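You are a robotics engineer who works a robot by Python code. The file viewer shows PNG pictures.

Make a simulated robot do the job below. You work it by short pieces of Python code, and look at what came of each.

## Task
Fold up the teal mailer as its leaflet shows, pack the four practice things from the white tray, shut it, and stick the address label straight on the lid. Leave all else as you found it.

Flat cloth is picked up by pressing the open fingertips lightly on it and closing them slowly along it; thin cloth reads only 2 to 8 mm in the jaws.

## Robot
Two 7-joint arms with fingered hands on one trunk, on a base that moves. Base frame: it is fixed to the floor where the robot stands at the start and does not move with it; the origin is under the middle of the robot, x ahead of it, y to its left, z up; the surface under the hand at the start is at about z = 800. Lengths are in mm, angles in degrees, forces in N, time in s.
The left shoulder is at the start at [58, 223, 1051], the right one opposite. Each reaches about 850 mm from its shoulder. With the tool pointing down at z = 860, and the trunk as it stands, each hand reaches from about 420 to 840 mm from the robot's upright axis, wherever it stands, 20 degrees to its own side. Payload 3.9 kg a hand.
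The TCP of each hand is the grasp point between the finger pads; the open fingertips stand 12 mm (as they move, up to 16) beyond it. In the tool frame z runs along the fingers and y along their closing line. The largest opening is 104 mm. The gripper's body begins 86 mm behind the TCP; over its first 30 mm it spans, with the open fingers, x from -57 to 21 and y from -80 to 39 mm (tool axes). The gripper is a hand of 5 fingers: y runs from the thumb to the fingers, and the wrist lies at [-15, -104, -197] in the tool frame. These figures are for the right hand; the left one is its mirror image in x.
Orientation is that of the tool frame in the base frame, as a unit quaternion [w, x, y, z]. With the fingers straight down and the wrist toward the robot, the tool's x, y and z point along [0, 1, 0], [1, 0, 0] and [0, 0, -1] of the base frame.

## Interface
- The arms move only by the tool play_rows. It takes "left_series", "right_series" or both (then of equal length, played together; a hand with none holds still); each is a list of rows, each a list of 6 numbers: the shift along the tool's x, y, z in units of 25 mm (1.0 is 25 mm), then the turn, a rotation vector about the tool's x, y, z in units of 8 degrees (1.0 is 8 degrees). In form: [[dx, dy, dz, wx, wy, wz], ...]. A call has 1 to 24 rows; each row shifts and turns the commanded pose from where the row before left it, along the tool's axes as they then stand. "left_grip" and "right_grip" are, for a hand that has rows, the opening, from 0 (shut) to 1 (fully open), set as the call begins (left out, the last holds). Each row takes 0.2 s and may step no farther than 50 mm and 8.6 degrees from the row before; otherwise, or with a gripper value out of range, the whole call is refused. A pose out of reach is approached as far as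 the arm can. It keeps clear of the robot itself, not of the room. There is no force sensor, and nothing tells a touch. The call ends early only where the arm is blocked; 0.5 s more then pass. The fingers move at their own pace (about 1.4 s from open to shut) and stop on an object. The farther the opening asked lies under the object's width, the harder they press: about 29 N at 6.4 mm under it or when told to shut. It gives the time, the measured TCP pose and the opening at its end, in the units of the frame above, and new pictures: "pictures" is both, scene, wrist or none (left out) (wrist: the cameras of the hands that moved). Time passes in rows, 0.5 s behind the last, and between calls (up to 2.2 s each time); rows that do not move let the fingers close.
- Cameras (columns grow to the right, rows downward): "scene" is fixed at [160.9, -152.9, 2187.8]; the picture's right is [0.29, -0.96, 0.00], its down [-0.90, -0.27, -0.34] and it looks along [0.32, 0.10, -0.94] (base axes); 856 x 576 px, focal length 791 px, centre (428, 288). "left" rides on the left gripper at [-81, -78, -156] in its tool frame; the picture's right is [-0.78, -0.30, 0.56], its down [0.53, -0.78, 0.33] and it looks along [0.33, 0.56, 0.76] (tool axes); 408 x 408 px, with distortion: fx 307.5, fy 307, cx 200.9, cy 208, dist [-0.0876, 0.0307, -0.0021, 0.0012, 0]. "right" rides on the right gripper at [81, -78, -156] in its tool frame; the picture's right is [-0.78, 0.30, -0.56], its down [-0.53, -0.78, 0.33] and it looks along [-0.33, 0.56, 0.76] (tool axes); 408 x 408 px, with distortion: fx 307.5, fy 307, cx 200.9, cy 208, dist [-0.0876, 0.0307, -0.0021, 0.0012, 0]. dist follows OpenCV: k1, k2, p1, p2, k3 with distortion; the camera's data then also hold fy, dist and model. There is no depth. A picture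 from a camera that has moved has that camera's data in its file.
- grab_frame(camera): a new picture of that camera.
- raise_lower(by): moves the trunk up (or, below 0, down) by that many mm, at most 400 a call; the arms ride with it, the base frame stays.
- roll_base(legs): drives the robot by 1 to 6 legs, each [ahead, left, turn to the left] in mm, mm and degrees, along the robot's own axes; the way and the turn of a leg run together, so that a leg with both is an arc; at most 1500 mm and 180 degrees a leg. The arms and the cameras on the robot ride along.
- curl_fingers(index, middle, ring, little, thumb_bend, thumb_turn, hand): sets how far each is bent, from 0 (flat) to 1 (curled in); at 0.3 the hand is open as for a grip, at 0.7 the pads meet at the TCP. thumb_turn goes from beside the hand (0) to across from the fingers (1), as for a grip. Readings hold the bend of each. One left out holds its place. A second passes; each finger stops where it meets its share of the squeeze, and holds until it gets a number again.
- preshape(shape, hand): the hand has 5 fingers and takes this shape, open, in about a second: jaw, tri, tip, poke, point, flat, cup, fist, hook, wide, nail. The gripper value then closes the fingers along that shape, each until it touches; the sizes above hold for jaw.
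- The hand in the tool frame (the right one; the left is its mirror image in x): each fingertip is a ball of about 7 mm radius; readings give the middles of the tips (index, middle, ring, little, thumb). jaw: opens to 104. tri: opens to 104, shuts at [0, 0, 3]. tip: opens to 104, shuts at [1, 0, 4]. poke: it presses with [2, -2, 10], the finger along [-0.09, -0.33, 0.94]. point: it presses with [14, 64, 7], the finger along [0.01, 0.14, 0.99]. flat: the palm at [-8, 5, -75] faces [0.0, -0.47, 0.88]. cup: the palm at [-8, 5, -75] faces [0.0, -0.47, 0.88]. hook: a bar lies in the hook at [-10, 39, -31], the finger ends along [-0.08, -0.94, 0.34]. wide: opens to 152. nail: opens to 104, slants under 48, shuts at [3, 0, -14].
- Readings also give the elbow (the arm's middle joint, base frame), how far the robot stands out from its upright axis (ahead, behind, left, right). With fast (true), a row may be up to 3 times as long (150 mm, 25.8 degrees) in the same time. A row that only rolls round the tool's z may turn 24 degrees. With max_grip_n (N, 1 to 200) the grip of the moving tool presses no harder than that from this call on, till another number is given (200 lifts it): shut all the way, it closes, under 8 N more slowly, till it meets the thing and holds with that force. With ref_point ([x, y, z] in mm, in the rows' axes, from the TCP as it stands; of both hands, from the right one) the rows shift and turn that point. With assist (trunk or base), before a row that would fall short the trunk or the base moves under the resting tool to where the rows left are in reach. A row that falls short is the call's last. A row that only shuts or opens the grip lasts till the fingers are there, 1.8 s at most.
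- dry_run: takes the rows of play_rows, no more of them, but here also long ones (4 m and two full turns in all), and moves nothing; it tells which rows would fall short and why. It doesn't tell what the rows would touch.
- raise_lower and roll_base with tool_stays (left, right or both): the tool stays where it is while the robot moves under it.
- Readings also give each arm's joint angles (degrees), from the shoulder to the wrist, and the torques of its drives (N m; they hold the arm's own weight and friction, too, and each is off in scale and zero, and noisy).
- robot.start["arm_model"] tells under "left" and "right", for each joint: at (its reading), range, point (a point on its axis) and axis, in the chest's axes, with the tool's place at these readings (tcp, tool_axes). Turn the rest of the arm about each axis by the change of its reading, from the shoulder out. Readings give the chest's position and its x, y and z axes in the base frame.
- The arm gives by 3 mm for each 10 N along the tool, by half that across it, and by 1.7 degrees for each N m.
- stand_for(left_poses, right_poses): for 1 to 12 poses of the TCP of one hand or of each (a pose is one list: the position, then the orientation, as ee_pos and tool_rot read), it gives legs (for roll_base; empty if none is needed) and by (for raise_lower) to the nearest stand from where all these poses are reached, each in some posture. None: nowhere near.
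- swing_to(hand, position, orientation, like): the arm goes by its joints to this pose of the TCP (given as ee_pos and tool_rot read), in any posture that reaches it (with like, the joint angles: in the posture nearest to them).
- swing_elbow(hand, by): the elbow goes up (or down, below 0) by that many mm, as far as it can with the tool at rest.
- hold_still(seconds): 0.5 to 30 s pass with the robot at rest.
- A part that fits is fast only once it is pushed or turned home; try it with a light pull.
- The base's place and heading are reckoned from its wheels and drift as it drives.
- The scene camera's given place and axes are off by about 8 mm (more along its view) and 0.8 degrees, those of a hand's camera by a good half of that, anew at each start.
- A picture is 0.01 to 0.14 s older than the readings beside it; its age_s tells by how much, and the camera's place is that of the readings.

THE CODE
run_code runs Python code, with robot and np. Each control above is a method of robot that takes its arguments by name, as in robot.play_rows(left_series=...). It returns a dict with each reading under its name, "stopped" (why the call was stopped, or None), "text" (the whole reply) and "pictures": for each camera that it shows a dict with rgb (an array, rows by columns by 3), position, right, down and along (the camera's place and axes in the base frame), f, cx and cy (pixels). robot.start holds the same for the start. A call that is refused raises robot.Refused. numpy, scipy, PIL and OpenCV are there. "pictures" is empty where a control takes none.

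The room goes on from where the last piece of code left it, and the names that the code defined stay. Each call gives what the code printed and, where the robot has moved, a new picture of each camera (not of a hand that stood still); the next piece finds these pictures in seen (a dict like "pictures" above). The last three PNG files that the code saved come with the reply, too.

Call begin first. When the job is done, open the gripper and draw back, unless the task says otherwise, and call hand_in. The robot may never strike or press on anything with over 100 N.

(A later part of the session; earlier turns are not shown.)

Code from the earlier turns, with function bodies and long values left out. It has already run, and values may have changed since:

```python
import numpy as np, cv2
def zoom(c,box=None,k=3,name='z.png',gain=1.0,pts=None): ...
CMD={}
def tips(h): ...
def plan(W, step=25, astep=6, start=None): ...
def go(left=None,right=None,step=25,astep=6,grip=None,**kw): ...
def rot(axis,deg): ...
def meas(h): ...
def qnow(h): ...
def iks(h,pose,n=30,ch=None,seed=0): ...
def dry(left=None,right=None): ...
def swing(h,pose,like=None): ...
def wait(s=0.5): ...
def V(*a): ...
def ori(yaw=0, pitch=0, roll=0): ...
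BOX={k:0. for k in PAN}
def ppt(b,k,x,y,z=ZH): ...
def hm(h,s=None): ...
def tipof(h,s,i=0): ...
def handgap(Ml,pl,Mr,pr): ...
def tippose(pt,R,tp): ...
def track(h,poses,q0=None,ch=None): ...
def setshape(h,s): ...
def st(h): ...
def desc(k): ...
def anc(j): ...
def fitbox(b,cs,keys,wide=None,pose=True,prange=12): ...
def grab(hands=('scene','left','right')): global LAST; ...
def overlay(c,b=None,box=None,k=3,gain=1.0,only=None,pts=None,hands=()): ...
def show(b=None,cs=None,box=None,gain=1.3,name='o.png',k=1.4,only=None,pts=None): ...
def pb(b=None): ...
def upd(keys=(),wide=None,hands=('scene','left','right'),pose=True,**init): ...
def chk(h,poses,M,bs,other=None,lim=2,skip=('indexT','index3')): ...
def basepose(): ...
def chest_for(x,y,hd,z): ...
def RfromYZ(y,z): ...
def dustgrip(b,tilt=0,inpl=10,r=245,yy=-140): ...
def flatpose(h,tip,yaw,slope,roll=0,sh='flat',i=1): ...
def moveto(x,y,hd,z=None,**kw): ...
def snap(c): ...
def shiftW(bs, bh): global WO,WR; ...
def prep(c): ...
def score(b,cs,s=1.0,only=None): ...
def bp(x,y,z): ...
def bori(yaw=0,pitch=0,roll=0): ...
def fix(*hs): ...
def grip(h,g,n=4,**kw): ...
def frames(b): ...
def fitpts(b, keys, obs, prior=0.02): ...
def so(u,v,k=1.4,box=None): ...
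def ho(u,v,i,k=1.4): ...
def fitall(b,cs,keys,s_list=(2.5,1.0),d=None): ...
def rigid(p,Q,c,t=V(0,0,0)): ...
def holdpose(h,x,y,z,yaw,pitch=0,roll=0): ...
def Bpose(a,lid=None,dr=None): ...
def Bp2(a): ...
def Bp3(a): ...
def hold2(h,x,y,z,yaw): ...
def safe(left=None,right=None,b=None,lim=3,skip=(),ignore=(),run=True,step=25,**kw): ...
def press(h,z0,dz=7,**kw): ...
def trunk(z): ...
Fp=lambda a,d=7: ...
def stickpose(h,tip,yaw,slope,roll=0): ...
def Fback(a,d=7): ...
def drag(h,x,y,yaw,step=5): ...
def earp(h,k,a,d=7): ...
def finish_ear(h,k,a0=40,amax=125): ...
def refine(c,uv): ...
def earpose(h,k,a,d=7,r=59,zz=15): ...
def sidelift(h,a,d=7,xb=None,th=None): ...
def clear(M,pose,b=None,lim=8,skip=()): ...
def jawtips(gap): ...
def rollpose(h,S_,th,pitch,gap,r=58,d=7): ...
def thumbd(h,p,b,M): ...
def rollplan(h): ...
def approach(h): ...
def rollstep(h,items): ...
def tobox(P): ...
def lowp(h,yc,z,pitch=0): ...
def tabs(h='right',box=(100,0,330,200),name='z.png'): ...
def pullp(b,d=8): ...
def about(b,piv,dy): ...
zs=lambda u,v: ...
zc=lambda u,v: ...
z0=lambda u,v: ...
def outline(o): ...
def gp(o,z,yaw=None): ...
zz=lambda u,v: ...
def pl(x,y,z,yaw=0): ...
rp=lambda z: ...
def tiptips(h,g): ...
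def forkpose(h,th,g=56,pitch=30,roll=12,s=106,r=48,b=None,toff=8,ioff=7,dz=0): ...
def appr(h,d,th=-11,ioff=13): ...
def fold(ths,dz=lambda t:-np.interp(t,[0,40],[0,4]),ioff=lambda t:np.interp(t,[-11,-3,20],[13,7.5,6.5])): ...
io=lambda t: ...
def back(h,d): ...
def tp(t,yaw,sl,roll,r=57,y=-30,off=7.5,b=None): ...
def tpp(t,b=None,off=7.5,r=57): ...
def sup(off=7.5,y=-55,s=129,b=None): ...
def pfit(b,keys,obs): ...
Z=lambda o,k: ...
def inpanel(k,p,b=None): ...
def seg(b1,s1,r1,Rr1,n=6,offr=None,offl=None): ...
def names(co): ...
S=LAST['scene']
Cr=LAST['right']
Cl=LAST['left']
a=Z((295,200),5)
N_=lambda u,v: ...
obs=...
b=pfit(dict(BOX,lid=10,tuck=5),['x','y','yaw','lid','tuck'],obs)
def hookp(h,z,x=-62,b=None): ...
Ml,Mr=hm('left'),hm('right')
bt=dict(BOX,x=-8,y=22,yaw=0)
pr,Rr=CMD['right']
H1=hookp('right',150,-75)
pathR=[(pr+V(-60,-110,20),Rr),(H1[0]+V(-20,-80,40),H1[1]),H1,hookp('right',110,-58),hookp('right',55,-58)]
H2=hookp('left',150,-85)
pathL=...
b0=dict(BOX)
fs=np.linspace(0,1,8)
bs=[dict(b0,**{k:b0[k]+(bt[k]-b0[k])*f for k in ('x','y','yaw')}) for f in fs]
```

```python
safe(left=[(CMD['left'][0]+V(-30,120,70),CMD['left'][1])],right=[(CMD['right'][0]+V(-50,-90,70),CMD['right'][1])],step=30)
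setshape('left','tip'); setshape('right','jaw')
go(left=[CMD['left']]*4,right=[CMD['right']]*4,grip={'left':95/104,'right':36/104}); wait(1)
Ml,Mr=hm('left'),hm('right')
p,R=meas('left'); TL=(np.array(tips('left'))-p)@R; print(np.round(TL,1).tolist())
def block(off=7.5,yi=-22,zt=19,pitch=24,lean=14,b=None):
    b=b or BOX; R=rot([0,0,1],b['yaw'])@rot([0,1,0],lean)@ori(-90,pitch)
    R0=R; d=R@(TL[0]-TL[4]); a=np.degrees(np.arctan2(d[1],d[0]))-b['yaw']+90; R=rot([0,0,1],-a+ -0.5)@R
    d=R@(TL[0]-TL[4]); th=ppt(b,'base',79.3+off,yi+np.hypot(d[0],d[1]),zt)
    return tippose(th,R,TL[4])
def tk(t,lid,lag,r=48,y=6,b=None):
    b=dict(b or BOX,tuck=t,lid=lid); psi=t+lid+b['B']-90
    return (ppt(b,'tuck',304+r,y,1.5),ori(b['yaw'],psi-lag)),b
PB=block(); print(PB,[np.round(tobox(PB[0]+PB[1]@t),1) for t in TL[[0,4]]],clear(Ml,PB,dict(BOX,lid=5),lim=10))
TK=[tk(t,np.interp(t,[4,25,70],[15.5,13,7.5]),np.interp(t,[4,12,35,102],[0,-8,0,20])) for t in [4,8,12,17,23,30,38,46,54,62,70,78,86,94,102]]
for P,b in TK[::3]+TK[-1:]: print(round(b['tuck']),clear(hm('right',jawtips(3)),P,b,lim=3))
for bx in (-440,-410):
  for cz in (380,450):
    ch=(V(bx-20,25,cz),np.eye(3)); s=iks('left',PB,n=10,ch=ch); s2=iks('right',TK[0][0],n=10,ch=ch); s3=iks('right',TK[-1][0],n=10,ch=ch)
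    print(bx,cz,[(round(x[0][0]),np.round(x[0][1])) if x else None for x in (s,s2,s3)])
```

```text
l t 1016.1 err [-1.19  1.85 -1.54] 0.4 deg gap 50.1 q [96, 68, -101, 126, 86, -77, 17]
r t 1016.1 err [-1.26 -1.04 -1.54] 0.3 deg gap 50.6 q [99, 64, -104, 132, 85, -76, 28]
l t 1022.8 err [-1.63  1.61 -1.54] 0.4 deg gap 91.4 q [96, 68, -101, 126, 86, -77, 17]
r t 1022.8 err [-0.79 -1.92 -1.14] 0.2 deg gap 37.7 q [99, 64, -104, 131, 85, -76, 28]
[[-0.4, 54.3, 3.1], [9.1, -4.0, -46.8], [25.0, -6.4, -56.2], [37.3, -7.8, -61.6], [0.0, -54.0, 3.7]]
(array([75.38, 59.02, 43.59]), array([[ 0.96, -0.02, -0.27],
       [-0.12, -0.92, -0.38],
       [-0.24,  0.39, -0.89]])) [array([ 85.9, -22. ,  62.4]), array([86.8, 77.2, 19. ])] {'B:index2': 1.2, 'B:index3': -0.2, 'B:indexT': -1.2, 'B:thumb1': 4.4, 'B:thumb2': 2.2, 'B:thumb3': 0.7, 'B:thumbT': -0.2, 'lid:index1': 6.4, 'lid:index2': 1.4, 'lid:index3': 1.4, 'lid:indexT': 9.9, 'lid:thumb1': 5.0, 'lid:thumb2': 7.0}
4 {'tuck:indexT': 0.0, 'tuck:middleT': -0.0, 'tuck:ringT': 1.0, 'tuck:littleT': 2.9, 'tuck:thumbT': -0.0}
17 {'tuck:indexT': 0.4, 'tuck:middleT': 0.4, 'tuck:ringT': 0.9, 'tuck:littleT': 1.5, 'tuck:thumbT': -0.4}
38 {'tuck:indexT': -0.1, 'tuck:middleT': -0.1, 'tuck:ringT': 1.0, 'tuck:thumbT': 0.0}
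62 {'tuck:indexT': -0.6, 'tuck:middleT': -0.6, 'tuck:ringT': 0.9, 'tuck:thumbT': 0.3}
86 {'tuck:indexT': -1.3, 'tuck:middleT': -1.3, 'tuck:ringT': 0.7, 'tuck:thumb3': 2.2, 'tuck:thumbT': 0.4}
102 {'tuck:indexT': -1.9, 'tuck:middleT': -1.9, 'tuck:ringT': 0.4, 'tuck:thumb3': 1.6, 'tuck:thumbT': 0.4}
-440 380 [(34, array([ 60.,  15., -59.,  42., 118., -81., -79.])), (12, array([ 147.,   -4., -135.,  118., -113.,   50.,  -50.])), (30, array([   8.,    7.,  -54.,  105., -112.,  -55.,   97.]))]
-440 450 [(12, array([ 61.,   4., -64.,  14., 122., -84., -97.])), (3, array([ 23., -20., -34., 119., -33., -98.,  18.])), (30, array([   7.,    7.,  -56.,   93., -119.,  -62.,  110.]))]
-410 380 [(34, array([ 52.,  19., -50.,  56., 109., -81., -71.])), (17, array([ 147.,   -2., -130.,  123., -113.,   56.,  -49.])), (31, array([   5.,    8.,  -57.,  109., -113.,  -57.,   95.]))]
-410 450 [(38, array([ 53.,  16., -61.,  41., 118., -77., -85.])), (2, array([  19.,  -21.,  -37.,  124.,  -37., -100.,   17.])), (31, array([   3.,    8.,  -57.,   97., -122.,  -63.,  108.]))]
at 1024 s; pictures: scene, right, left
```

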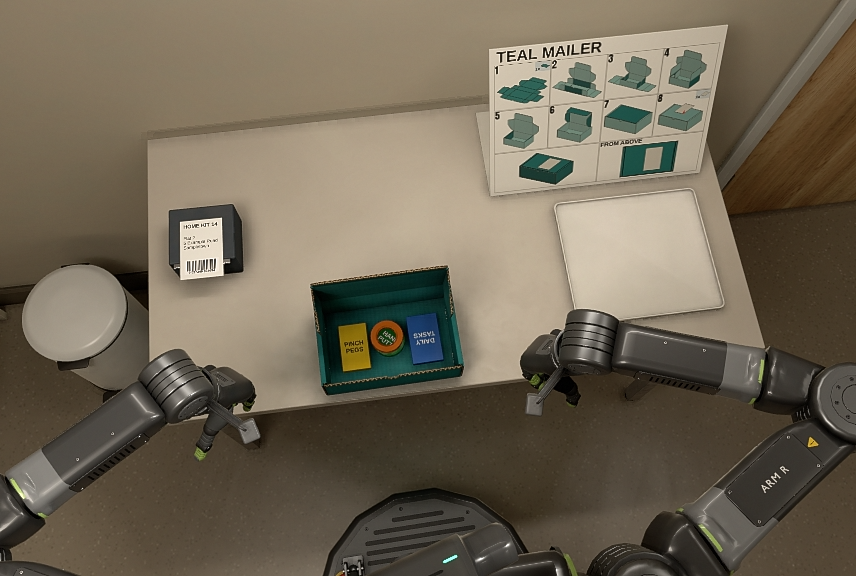

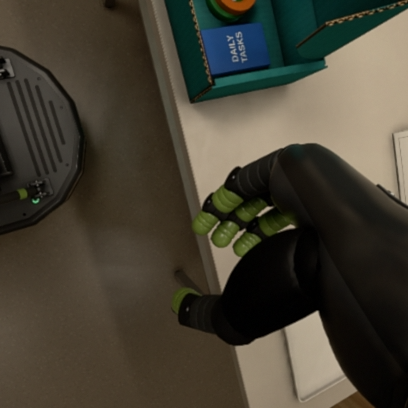

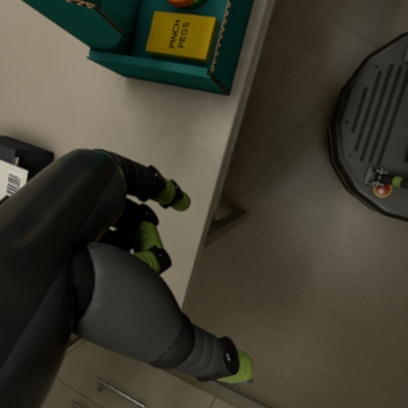

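```python
def chs(x,y,hd,z): Q=rot([0,0,1],hd); return (V(x,y,z)+Q@V(-22,0,0),Q)
lo,hi=np.array(robot.start['arm_model']['right']['range']).T
def marg(q): return float(np.min(np.minimum(np.array(q)-lo,hi-np.array(q))))
for stand in [(-450,100,-20,400),(-460,140,-25,400),(-460,140,-25,460),(-470,180,-30,420),(-440,160,-10,420)]:
    ch=chs(*stand); s=iks('left',PB,n=8,ch=ch); s2=iks('right',TK[0][0],n=12,ch=ch)
    out=[]
    for sc,q0 in s2[:12:3]:
        t=track('right',[P for P,b in TK],q0=q0,ch=ch); out.append((round(max(e for q,e in t),1),round(min(marg(q) for q,e in t)),t[0][0],t[-1][0]))
    print(stand,round(s[0][0]),np.round(s[0][1])); 
    for o_ in sorted(out,key=lambda o:-o[1])[:2]: print('   ',o_)
```

```text
(-450, 100, -20, 400) 14 [  35.    5.   12.   63.   60. -101.  -70.]
    (0.3, 3, [38, -20, -36, 110, -12, -100, 17], [12, 5, -55, 97, -120, -42, 117])
    (95.3, 2, [83, 10, -79, 110, -147, 88, -105], [112, -21, -142, 113, -162, 113, -22])
(-460, 140, -25, 400) 15 [  35.    4.   16.   64.   57. -100.  -69.]
    (104.5, 2, [92, 12, -87, 107, -140, 76, -104], [111, -21, -145, 111, -162, 113, -16])
    (0.2, 2, [39, -20, -34, 107, -7, -97, 13], [-5, -20, -23, 95, -29, 28, 9])
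(-460, 140, -25, 460) 19 [ 36.   3.  21.  52.  51. -96. -80.]
    (123.0, 2, [79, 12, -86, 107, -151, 76, -106], [103, -21, -145, 106, -162, 112, -19])
    (0.2, 2, [28, -21, -33, 107, -12, -87, 9], [-5, -21, -18, 84, -28, 39, 8])
(-470, 180, -30, 420) 18 [ 36.   3.  21.  60.  52. -97. -72.]
    (0.0, 3, [38, -20, -31, 103, -2, -90, 8], [0, -17, -23, 87, -27, 31, 14])
    (121.4, 2, [117, 6, -119, 102, -133, 46, -82], [111, -21, -145, 108, -162, 106, -17])
(-440, 160, -10, 420) 20 [ 46.  -3.  -7.  42.  65. -87. -75.]
    (114.6, 2, [125, 23, -126, 124, -137, 61, -68], [110, -10, -145, 119, -162, 113, -25])
    (0.3, 2, [27, -20, -18, 124, -18, -101, -1], [-14, -21, -7, 105, -35, 33, 15])
at 1024 s; pictures: none, as the robot has not moved
```

```python
def tk(t,lid,lag,r=48,y=4,b=None,sl=28):
    b=dict(b or BOX,tuck=t,lid=lid); psi=t+lid+b['B']-90
    R=ori(b['yaw'],psi-lag); R=rot(R[:,1],sl)@R
    return (ppt(b,'tuck',304+r,y,1.5),R),b
TS=[4,8,12,17,23,30,38,46,54,62,70,78,86,94,102]
mk=lambda sl,b=None:[tk(t,np.interp(t,[4,25,70],[15.5,13,7.5]),np.interp(t,[4,12,35,102],[0,-8,0,20]),sl=sl,b=b) for t in TS]
TK=mk(28); print(TK[0][0][1][:,2])
for P,b in TK[::4]+TK[-1:]: print(round(b['tuck']),clear(hm('right',jawtips(3)),P,b,lim=3))
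for stand in [(-440,60,0,400),(-440,110,0,400),(-450,110,-10,400),(-440,110,0,350)]:
    ch=chs(*stand); s=iks('left',PB,n=8,ch=ch); s2=iks('right',TK[0][0],n=12,ch=ch)
    out=[]
    for sc,q0 in s2[:12:2]:
        t=track('right',[P for P,b in TK],q0=q0,ch=ch); out.append((round(max(e for q,e in t),1),round(min(marg(q) for q,e in t)),t[0][0],t[-1][0]))
    print(stand,(round(s[0][0]),np.round(s[0][1])) if s else None); 
    for o_ in sorted(out,key=lambda o:-o[1]+o[0])[:2]: print('   ',o_)
```

```text
[ 0.28  0.47 -0.84]
4 {'tuck:indexT': -0.0, 'tuck:middleT': 0.0, 'tuck:ringT': 1.0, 'tuck:littleT': 2.9, 'tuck:thumbT': -0.0}
23 {'tuck:indexT': 0.0, 'tuck:middleT': 0.6, 'tuck:ringT': 1.9, 'tuck:thumbT': -0.2}
54 {'tuck:indexT': -0.1, 'tuck:middleT': -0.9, 'tuck:ringT': -0.3, 'tuck:littleT': 1.9, 'tuck:thumbT': 0.2}
86 {'tuck:indexT': -0.5, 'tuck:middleT': -2.6, 'tuck:ringT': -2.7, 'tuck:littleT': 0.1, 'tuck:thumb3': 2.3, 'tuck:thumbT': 0.4}
102 {'tuck:indexT': -0.7, 'tuck:middle3': 2.9, 'tuck:middleT': -3.5, 'tuck:ring3': 2.1, 'tuck:ringT': -3.9, 'tuck:littleT': -0.9, 'tuck:thumb3': 1.7, 'tuck:thumbT': 0.3}
(-440, 60, 0, 400) (32, array([ 60.,   9., -59.,  34., 116., -80., -82.]))
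    (0.0, 3, [25, -20, -11, 130, -1, -98, 16], [-5, 8, -25, 110, 5, 24, 2])
    (0.2, 3, [40, 19, -35, 130, 21, -90, 60], [-12, -20, -2, 110, -61, 40, 54])
(-440, 110, 0, 400) (26, array([ 62.,   3., -64.,  29., 120., -76., -82.]))
    (0.1, 3, [26, -20, 0, 133, 5, -103, 8], [-1, 26, -33, 112, 40, 31, -21])
    (33.0, 2, [110, 50, -114, 133, -150, 52, -63], [-2, 25, -24, 110, -162, -27, -170])
(-450, 110, -10, 400) (22, array([ 45.,   2.,  -5.,  47.,  67., -93., -74.]))
    (0.0, 14, [43, 17, -35, 122, 29, -82, 52], [-1, 2, -20, 104, -28, 28, 37])
    (0.1, 4, [28, -19, -9, 122, 9, -97, 12], [11, 22, -43, 104, 37, 30, -15])
(-440, 110, 0, 350) (31, array([ 63.,   8., -62.,  41., 118., -75., -72.]))
    (0.1, 2, [36, -21, 1, 132, 3, -111, 10], [-1, 23, -27, 120, 42, 20, -24])
    (0.2, 2, [51, 32, -33, 132, 37, -89, 67], [-10, -9, -3, 120, -64, 30, 69])
at 1024 s; pictures: none, as the robot has not moved
```

```python
print(CMD['left'][0],CMD['right'][0])
swing('right',(V(-120,-330,260),ori(20,25)),like=[43,50,-35,122,40,-75,40])
setshape('right','tri'); grip('right',36/104)
moveto(-450,110,-10,400)
print(CMD['left'][0],CMD['right'][0])
TK=mk(22)
P0=TK[0][0]; pre=(P0[0]-P0[1][:,2]*55,P0[1])
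pathR=[(pre[0]+V(-30,-110,10),pre[1]),pre]
print(dry(right=pathR+[P for P,b in TK[::2]]))
PB=block(off=22); up=(PB[0]+V(12,60,110),PB[1]); side=(V(-20,290,190),ori(-70,20))
print(dry(left=[side,(V(70,260,180),PB[1]),up,PB,block()]))
```

```text
[-164.87  286.96  213.44] [-184.87 -212.96  213.44]
swing None err [-0.77  0.02  0.3 ] q [ 81.1 107.8 -99.2 134.4  52.  -15.3  30. ]
r t 1030.7 err [-1.04  0.15  0.  ] 0.1 deg gap 36.7 q [81, 108, -99, 134, 52, -15, 30]
None (np.float64(-449.8493507101779), np.float64(112.6651049048171), np.float64(-10.058828912385653))
None [-474.37  116.94  402.4 ]
[-92.64 322.06 212.8 ] [-156.84 -293.72  259.7 ]
every row is in reach
right fingertips at the last pose, as now bent (base frame): [[515.0, 43.0, 1038.0], [527.0, 31.0, 1038.0], [496.0, -23.0, 1008.0], [501.0, -36.0, 1007.0], [519.0, 36.0, 987.0]]
{'stopped': None, 'text': 'every row is in reach\nright fingertips at the last pose, as now bent (base frame): [[515.0, 43.0, 1038.0], [527.0, 31.0, 1038.0], [496.0, -23.0, 1008.0], [501.0, -36.0, 1007.0], [519.0, 36.0, 987.0]]', 'every row is in reach': '', 'right fingertips at the last pose, as now bent (base frame)': [[515.0, 43.0, 1038.0], [527.0, 31.0, 1038.0], [496.0, -23.0, 1008.0], [501.0, -36.0, 1007.0], [519.0, 36.0, 987.0]], 'pictures': {}}
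every row is in reach
left fingertips at the last pose, as now bent (base frame): [[590.0, 41.0, 862.0], [581.0, 115.0, 881.0], [595.0, 127.0, 884.0], [606.0, 134.0, 886.0], [549.0, 133.0, 819.0]]
{'stopped': None, 'text': 'every row is in reach\nleft fingertips at the last pose, as now bent (base frame): [[590.0, 41.0, 862.0], [581.0, 115.0, 881.0], [595.0, 127.0, 884.0], [606.0, 134.0, 886.0], [549.0, 133.0, 819.0]]', 'every row is in reach': '', 'left fingertips at the last pose, as now bent (base frame)': [[590.0, 41.0, 862.0], [581.0, 115.0, 881.0], [595.0, 127.0, 884.0], [606.0, 134.0, 886.0], [549.0, 133.0, 819.0]], 'pictures': {}}
at 1034 s; pictures: scene, right, left
```

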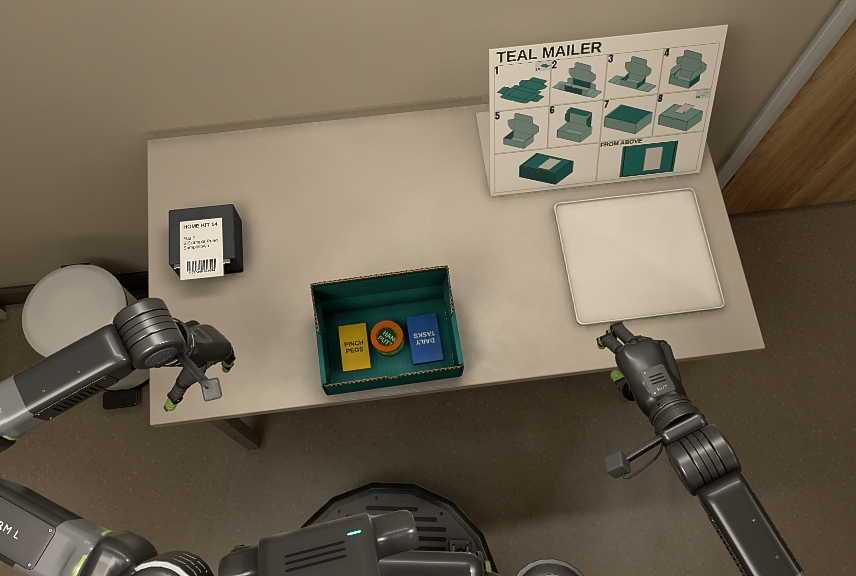

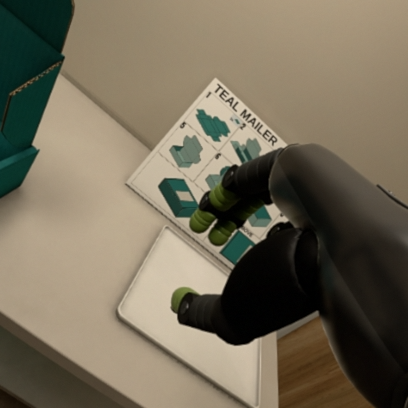

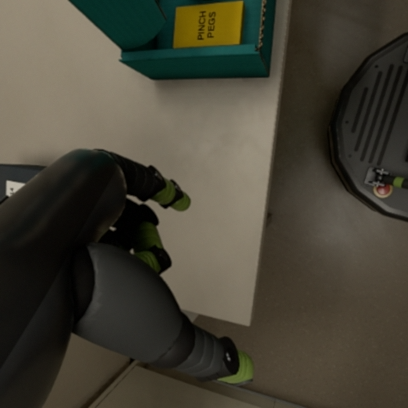

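```python
safe(left=[side,(V(75,260,180),PB[1]),up,PB],lim=5,step=30)
safe(right=pathR,lim=5,step=30); fix('left','right'); wait(.5)
upd([]); show(BOX); st('left'); st('right'); print(qnow('right'))
```

```text
l t 1041.0 err [-0.63  2.12  0.91] 0.1 deg gap 91.4 q [65, 20, -79, 42, 138, -67, -81]
r t 1044.9 err [-1.71  0.91  0.8 ] 0.2 deg gap 36.7 q [88, 41, -74, 126, 46, -69, 85]
{'F': 88.5, 'B': 88.5, 'lid': 15.5, 'tuck': 4.0, 'EBL': 90.0, 'EFL': 90.0, 'SL': 89.0, 'PL': 90.0, 'IL': 90.0, 'DL': 90.7, 'EBR': 90.0, 'EFR': 90.0, 'SR': 89.0, 'PR': 90.0, 'IR': 90.0, 'DR': 89.7, 'x': -14.4, 'y': 30.5, 'yaw': -0.1}
l err [-0.66 -2.63 -1.19] tips [[87.3, 5.3, 61.2], [88.9, 104.4, 17.8]] tq [18.16, 0.86, 4.78, 1.18, 1.03, -0.06, -0.11]
r err [ 0.82 -0.29 -0.1 ] tips [[25.1, 23.1, 325.4], [-23.1, 15.0, 307.0]] tq [12.63, -0.34, 5.75, 0.46, -1.26, 0.48, -0.06]
[ 87.5  40.9 -74.3 126.   46.4 -68.4  84.1]
at 1047 s; pictures: scene, right, left, o.png
```

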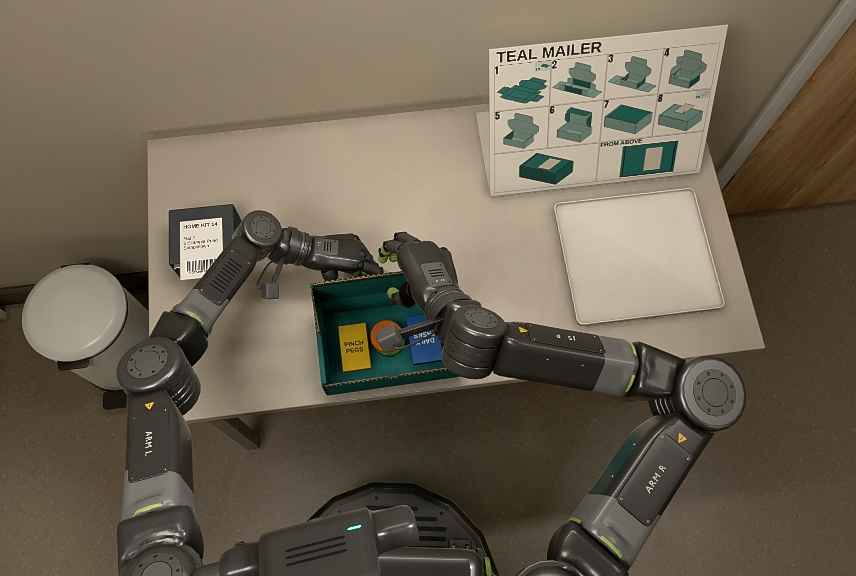

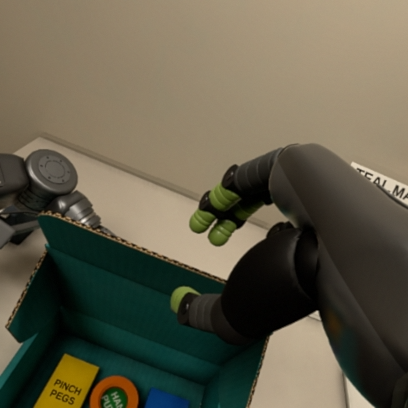

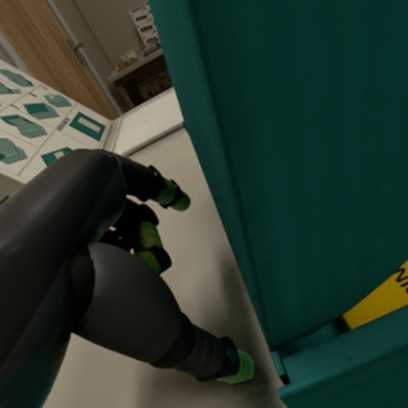

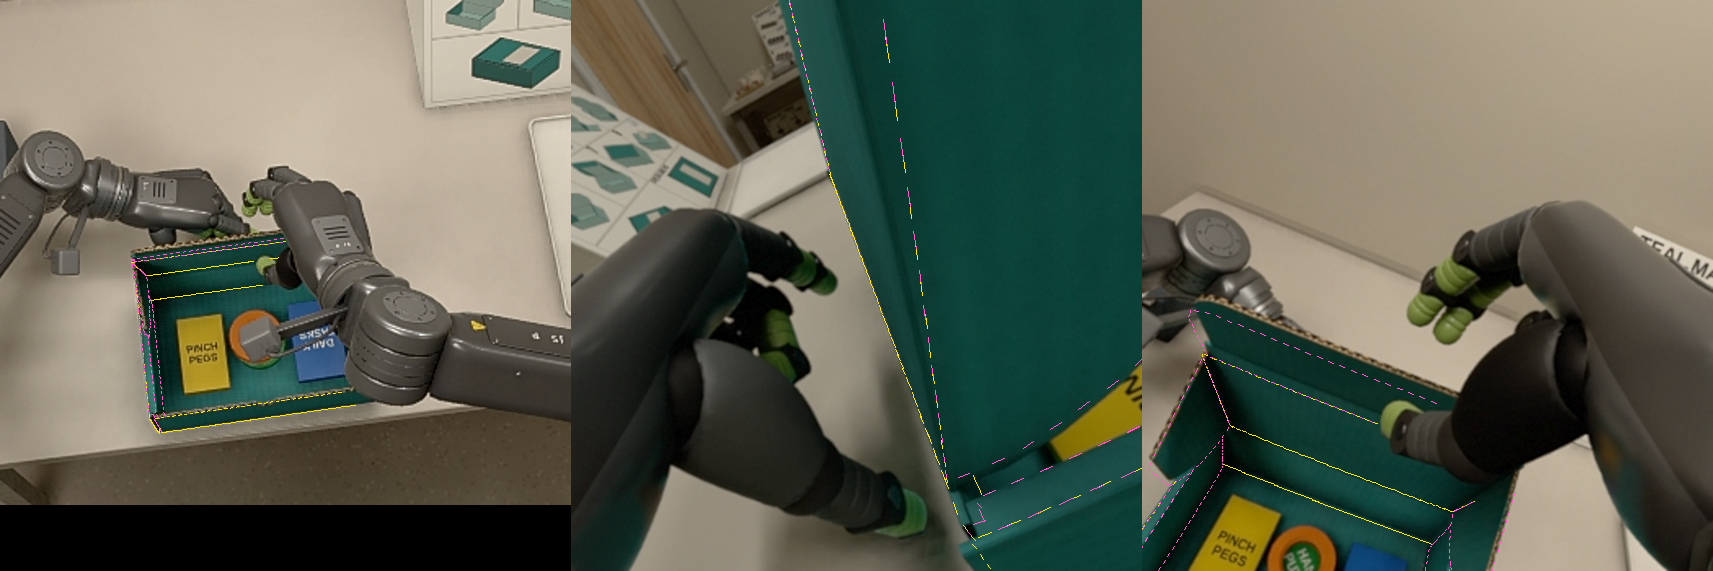

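```python
Cr=LAST['right']; S=LAST['scene']
obs=[(Cr,N_(42,213),'tuck',(372,97,1.5)),(Cr,N_(48,253),'lid',(304,109.7,1.5)),(Cr,N_(6,327),'DL',(274,178.5,1.5))]
b=pfit(dict(BOX),['lid','tuck'],obs)
BOX.update(lid=14.3,tuck=0.5); show(BOX,name='o1.png')
go(left=[block(off=8)],step=5); fix('left')
TS=[1,5,10,16,23,30,38,46,54,62,70,78,86,94,102]
mk=lambda sl,b=None:[tk(t,np.interp(t,[1,25,70],[14.3,13,7.5]),np.interp(t,[1,12,35,102],[0,-8,0,20]),sl=sl,b=b) for t in TS]
TK=mk(22); P0=TK[0][0]
safe(right=[(P0[0]-P0[1][:,2]*45,P0[1]),P0],step=12,lim=2); fix('right'); st('right'); st('left')
```

```text
{'lid': np.float64(13.0), 'tuck': np.float64(6.4)} [1.5, 0.7, -1.8, -7.0, 0.5, 0.7]
l t 1047.9 err [ 0.05 -1.55 -0.29] 0.2 deg gap 91.4 q [65, 23, -81, 50, 139, -62, -79]
n 8 {'r tuck:ring2': (-6.3, 7), 'r tuck:ring3': (0.4, 7), 'r tuck:little2': (-1.4, 7), 'r tuck:little3': (0.4, 7)}
Traceback (most recent call last):
  File "code158", line 9, in <module>
    safe(right=[(P0[0]-P0[1][:,2]*45,P0[1]),P0],step=12,lim=2); fix('right'); st('right'); st('left')
    ~~~~^^^^^^^^^^^^^^^^^^^^^^^^^^^^^^^^^^^^^^^^^^^^^^^^^^^^^^
  File "code49", line 18, in safe
    if bad: print('n',n,bad); raise RuntimeError('unsafe')
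                              ^^^^^^^^^^^^^^^^^^^^^^^^^^^^
RuntimeError: unsafe
at 1048 s; pictures: scene, left, o1.png
```

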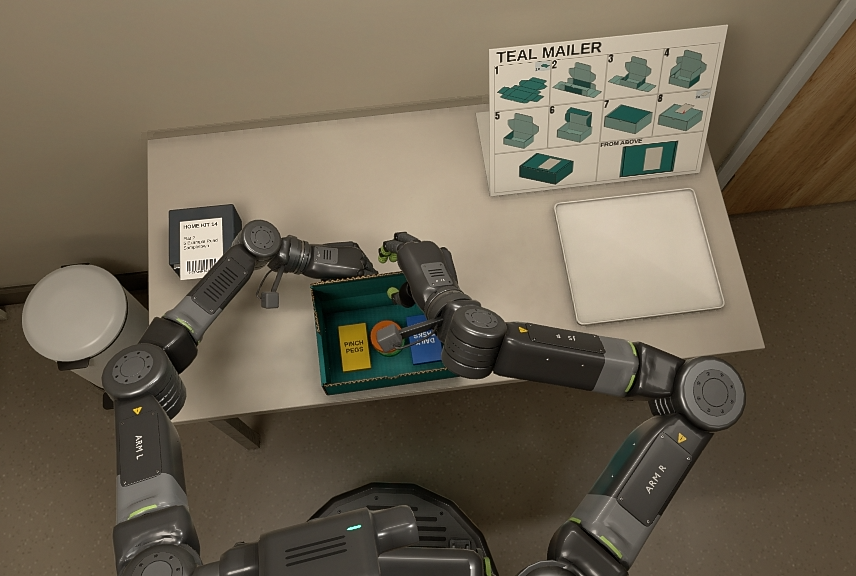

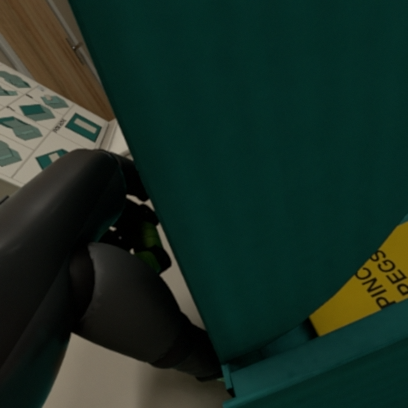

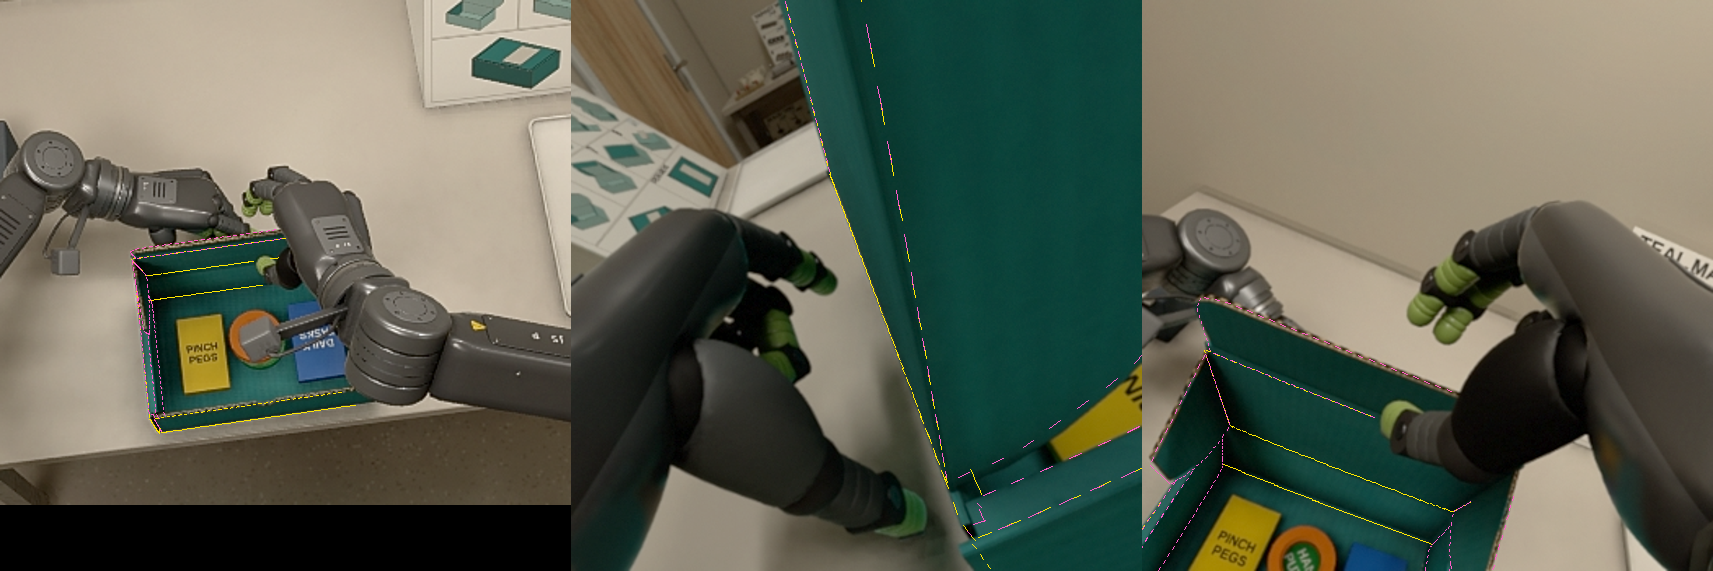

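```python
mk=lambda sl,b=None:[tk(t,np.interp(t,[1,25,70],[14.3,13,7.5]),np.interp(t,[1,10,25,50,102],[0,-14,-12,0,18]),sl=sl,b=b,r=52) for t in TS]
TK=mk(10); P0=TK[0][0]
def tritips(h,g):
    T=np.array([[8.5,g/2+7.3,4],[-8.8,g/2+7,3.9],[-25.2,-6.5,-55.2],[-36.4,-7.8,-61.5],[.5,-g/2-7.8,3]]); return T*(V(-1,1,1) if h=='left' else 1)
for P,b in TK[::2]: print(round(b['tuck']),clear(hm('right',tritips('right',3)),P,b,lim=5,skip=('indexT','middleT','thumbT')))
print(dry(right=[(P0[0]-P0[1][:,2]*45,P0[1])]+[P for P,b in TK[::2]])['text'][:200])
safe(right=[(P0[0]-P0[1][:,2]*45,P0[1]),P0],step=12,lim=2); fix('right'); st('right'); st('left')
```

```text
1 {'tuck:index3': 4.3, 'tuck:ring2': 3.4, 'tuck:thumb3': 3.5}
10 {'tuck:index3': 3.3, 'tuck:ring2': 2.5, 'tuck:thumb3': 4.1}
23 {'tuck:index3': 3.5, 'tuck:ring2': 2.7, 'tuck:thumb3': 4.1}
38 {'tuck:index3': 4.0, 'tuck:ring2': 3.2, 'tuck:thumb3': 3.9}
54 {'tuck:index3': 4.3, 'tuck:ring2': 3.5, 'tuck:thumb3': 3.5}
70 {'tuck:index3': 4.5, 'tuck:ring2': 4.2, 'tuck:thumb3': 3.0}
86 {'tuck:index3': 4.5, 'tuck:middle3': 4.9, 'tuck:thumb3': 2.4}
102 {'tuck:index3': 4.3, 'tuck:middle3': 4.4, 'tuck:thumb2': 4.1, 'tuck:thumb3': 1.7}
every row is in reach
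right fingertips at the last pose, as now bent (base frame): [[512.0, 40.0, 1036.0], [522.0, 26.0, 1036.0], [482.0, -21.0, 1004.0], [484.0, -34.0, 1003.0], [516.0, 33.0, 985.0]]
every row is in reach
right fingertips at the last pose, as now bent (base frame): [[512.0, 40.0, 1036.0], [522.0, 26.0, 1036.0], [482.0, -21.0, 1004.0], [484.0, -34.0, 1003.0], [516.0, 33.0, 985.0]]
r t 1050.8 err [-1.48 -0.65  0.23] 0.3 deg gap 36.7 q [90, 30, -82, 119, 44, -78, 83]
r err [ 1.01 -0.06 -1.67] tips [[45.6, 43.5, 277.2], [-4.3, 34.7, 264.2]] tq [13.8, 0.17, 6.43, 0.23, -1.36, 0.38, 0.04]
l err [1.66 0.46 0.21] tips [[73.8, 8.8, 62.6], [74.7, 108.0, 19.2]] tq [17.8, 0.84, 5.18, 1.17, 1.0, -0.05, -0.09]
at 1051 s; pictures: scene, right
```

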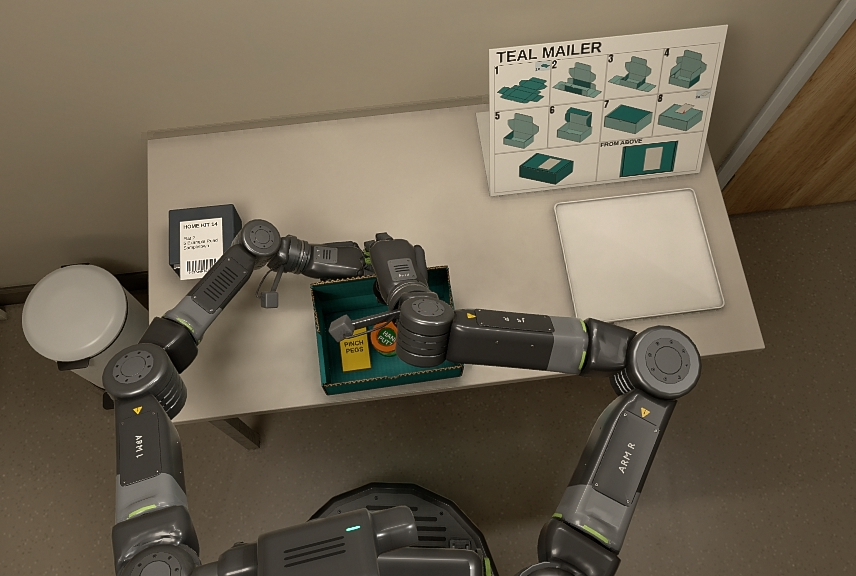

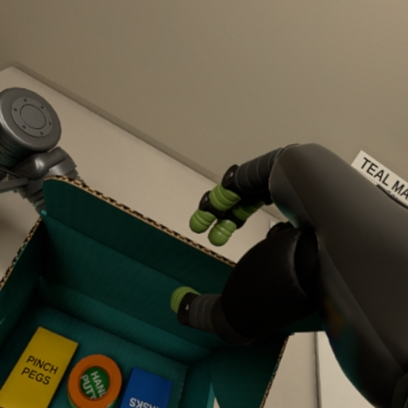

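```python
go(right=[CMD['right']]*5,grip={'right':0},max_grip_n=24); wait(.3); st('right')
go(right=[P for P,b in TK[:8]],step=6,astep=3); st('right'); st('left')
BOX.update(lid=TK[7][1]['lid'],tuck=46); upd([]); show(BOX)
```

```text
r t 1054.2 err [ 1.09  0.35 -1.47] 0.4 deg gap 0.0 q [89, 30, -82, 118, 44, -78, 83]
Traceback (most recent call last):
  File "code160", line 1, in <module>
    go(right=[CMD['right']]*5,grip={'right':0},max_grip_n=24); wait(.3); st('right')
                                                               ~~~~^^^^
Refused: 0.3 is not a number from 0.5 to 30
at 1054 s; pictures: scene, right
```

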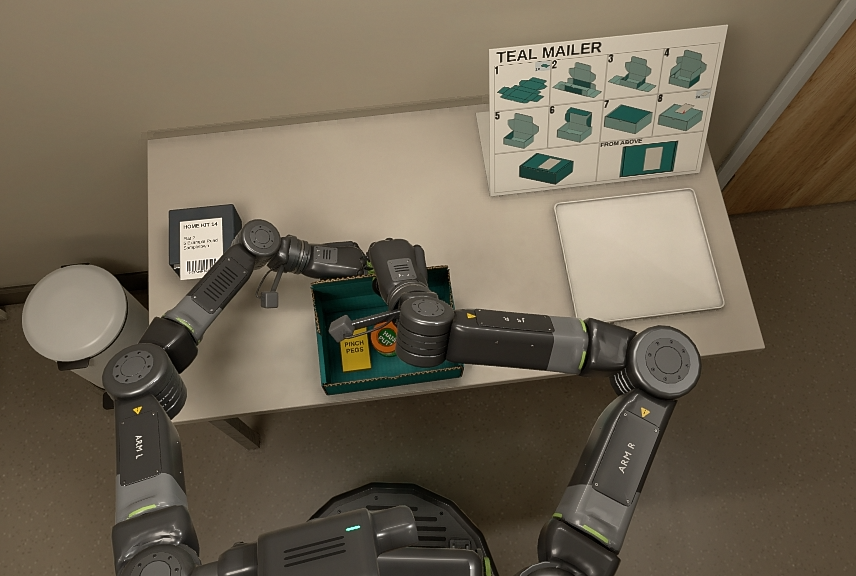

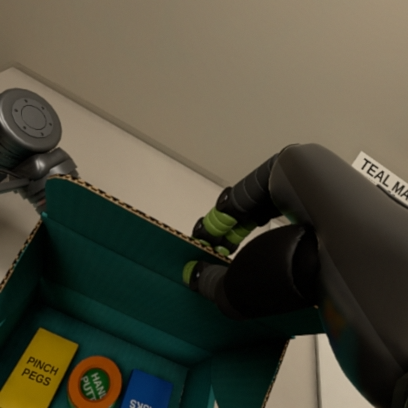

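```python
go(right=[P for P,b in TK[:8]],step=6,astep=3); st('right'); st('left')
BOX.update(lid=TK[7][1]['lid'],tuck=46); upd([]); show(BOX)
```

```text
r t 1058.8 err [ 0.11 -0.93  5.66] 0.5 deg gap 0.3 q [73, 33, -100, 132, -30, -83, 100]
r err [ 0.11 -0.93  5.66] tips [[5.2, 39.9, 266.1], [-2.4, 33.0, 255.3]] tq [7.62, 1.64, 1.73, 0.56, 1.57, 0.17, -0.18]
l err [ 0.42 -0.28  0.01] tips [[72.5, 8.0, 62.3], [74.8, 108.4, 19.2]] tq [17.29, 0.23, 5.01, 1.59, 1.1, -0.35, 0.0]
{'F': 88.5, 'B': 88.5, 'lid': 10.4, 'tuck': 46.0, 'EBL': 90.0, 'EFL': 90.0, 'SL': 89.0, 'PL': 90.0, 'IL': 90.0, 'DL': 90.7, 'EBR': 90.0, 'EFR': 90.0, 'SR': 89.0, 'PR': 90.0, 'IR': 90.0, 'DR': 89.7, 'x': -8.9, 'y': 29.3, 'yaw': -1.7}
at 1059 s; pictures: scene, right, o.png
```

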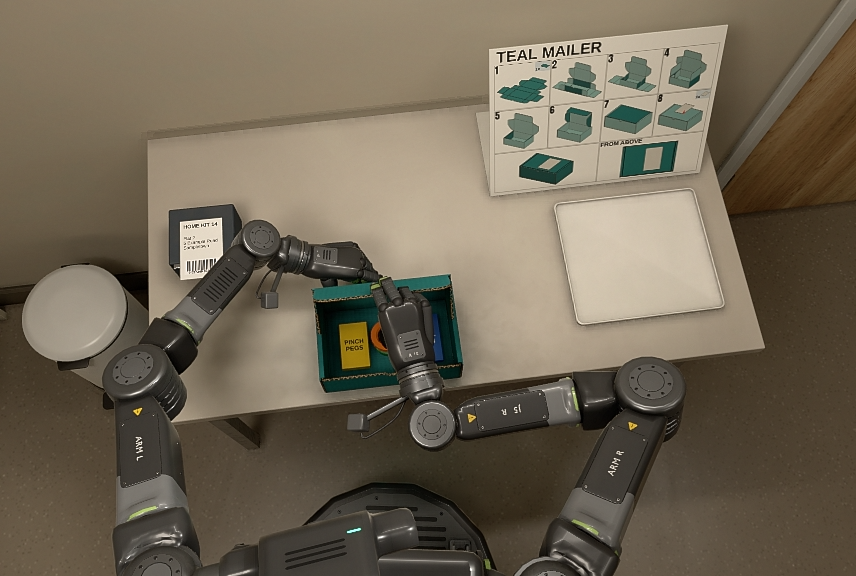

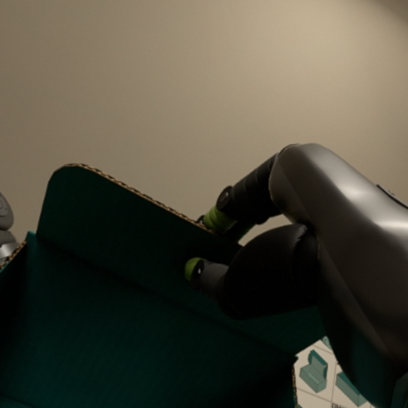

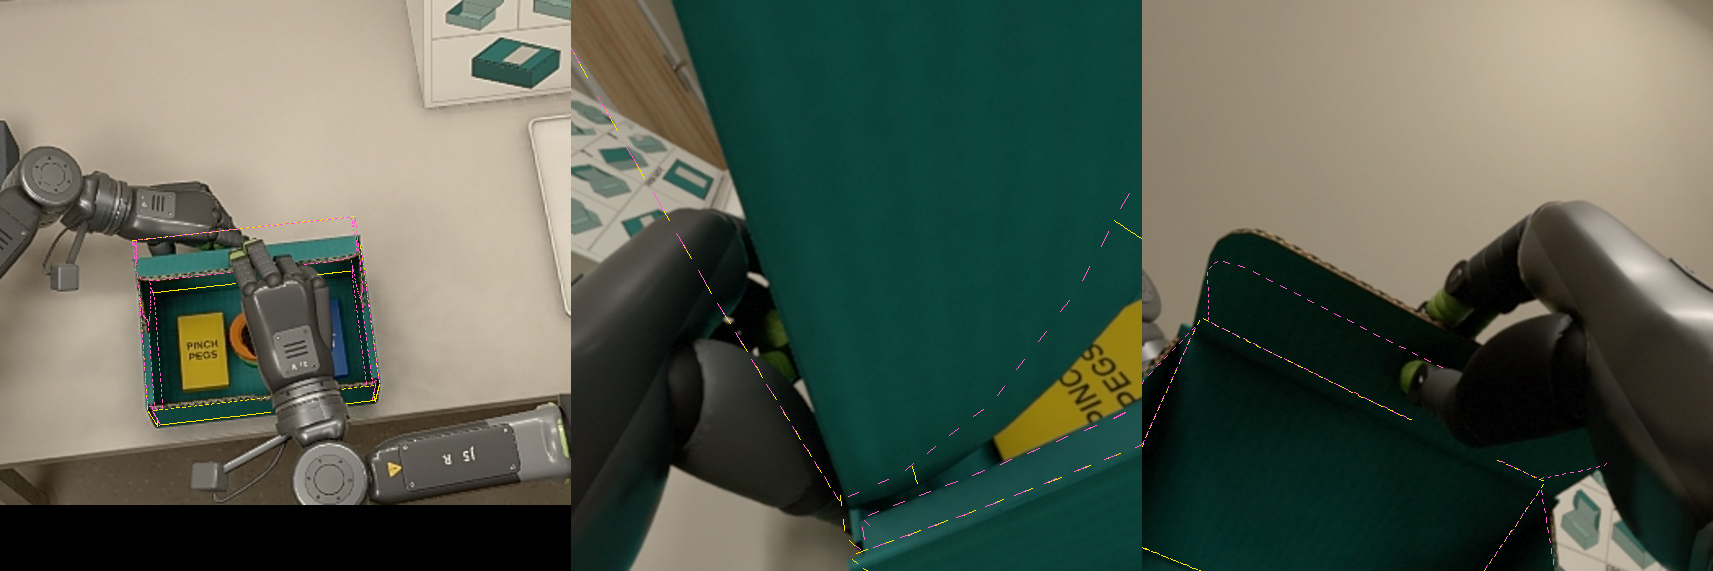

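```python
S=LAST['scene']; Cr=LAST['right']
zoom(S,(295,240,485,405),5,'z1.png',gain=1.4); zoom(Cr,(0,130,340,408),3,'z2.png',gain=2.0)
BOX.update(lid=19,tuck=22); upd(['lid','tuck']); show(BOX)
print([np.round(inpanel('tuck',t),1) for t in np.array(tips('right'))[[0,1,4]]])
```

```text
{'F': 88.5, 'B': 88.5, 'lid': 19.0, 'tuck': 19.0, 'EBL': 90.0, 'EFL': 90.0, 'SL': 89.0, 'PL': 90.0, 'IL': 90.0, 'DL': 90.7, 'EBR': 90.0, 'EFR': 90.0, 'SR': 89.0, 'PR': 90.0, 'IR': 90.0, 'DR': 89.7, 'x': -6.6, 'y': 29.2, 'yaw': -1.3}
[array([353.3,  11. ,  -6.7]), array([350.5,  -3.1,  -6.8]), array([349.1,   3.9,   5.7])]
at 1059 s; pictures: z1.png, z2.png, o.png
```

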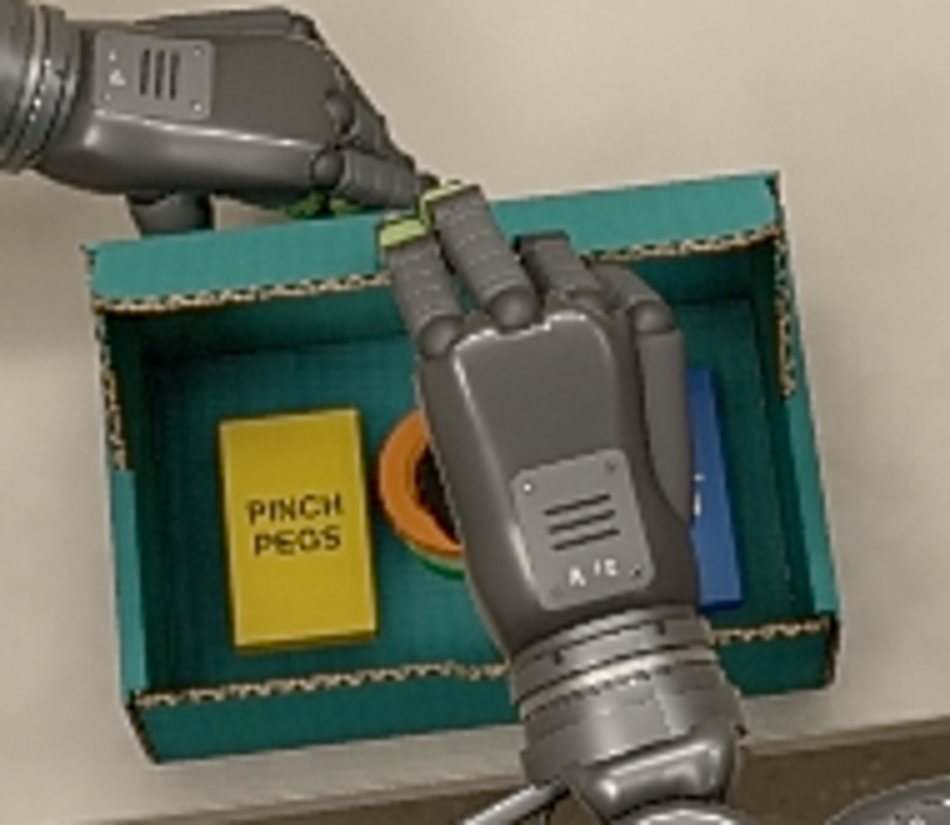

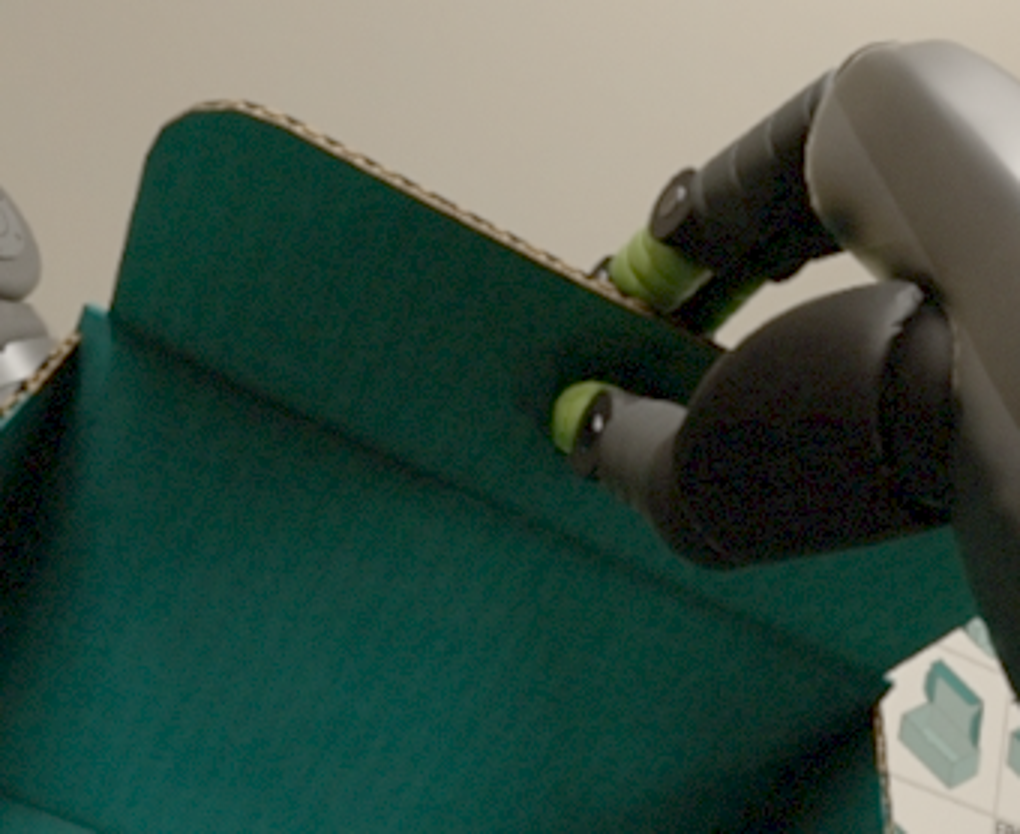

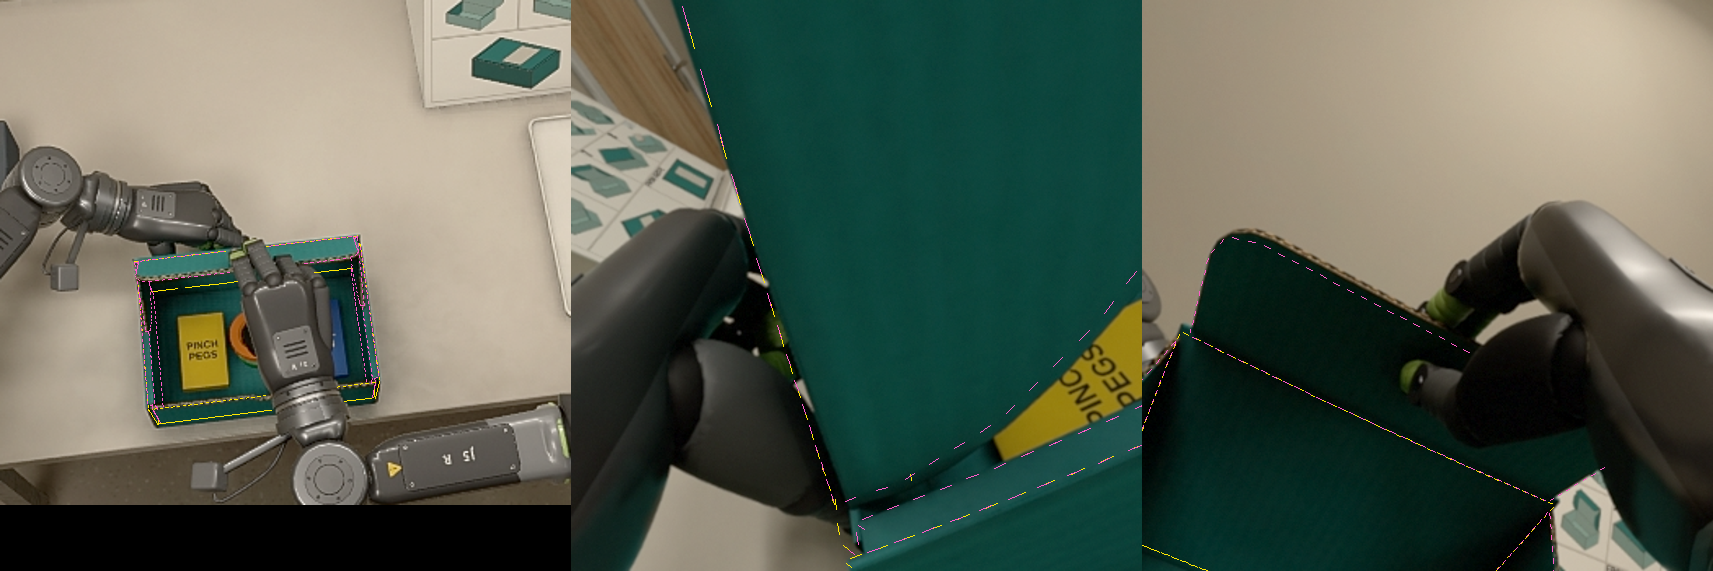

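```python
B2=dict(BOX,x=-8.5,yaw=-0.7,y=29.5)
mk2=lambda ts:[tk(t,np.interp(t,[46,70],[12,9]),np.interp(t,[46,70,102],[-1,5,16]),sl=10,b=B2,r=52) for t in ts]
Q=mk2([50,55,60,65,70])
go(right=[P for P,b in Q],step=5,astep=3); st('right'); st('left')
BOX.update(lid=12,tuck=58); upd(['lid','tuck']); show(BOX)
print([np.round(inpanel('tuck',t),1) for t in np.array(tips('right'))[[0,1,4]]])
```

```text
r t 1061.2 err [-0.33  0.24  3.95] 0.4 deg gap 0.0 q [67, 31, -107, 122, -56, -86, 108]
r err [-0.33  0.24  3.95] tips [[2.7, 42.8, 246.8], [-0.6, 32.7, 235.0]] tq [8.61, 0.16, 3.16, 1.55, 0.83, 0.29, -0.06]
l err [ 1.21  0.45 -1.19] tips [[72.3, 15.2, 56.8], [74.3, 108.2, 20.3]] tq [17.27, 0.2, 4.99, 2.27, 1.31, -0.66, 0.08]
{'F': 88.5, 'B': 88.5, 'lid': 10.5, 'tuck': 65.5, 'EBL': 90.0, 'EFL': 90.0, 'SL': 89.0, 'PL': 90.0, 'IL': 90.0, 'DL': 90.7, 'EBR': 90.0, 'EFR': 90.0, 'SR': 89.0, 'PR': 90.0, 'IR': 90.0, 'DR': 89.7, 'x': -9.1, 'y': 29.5, 'yaw': -1.7}
[array([352.1,  13.7,  -6. ]), array([348.8,  -3.2,  -4.7]), array([351.9,   3.5,   6.1])]
at 1061 s; pictures: scene, right, o.png
```

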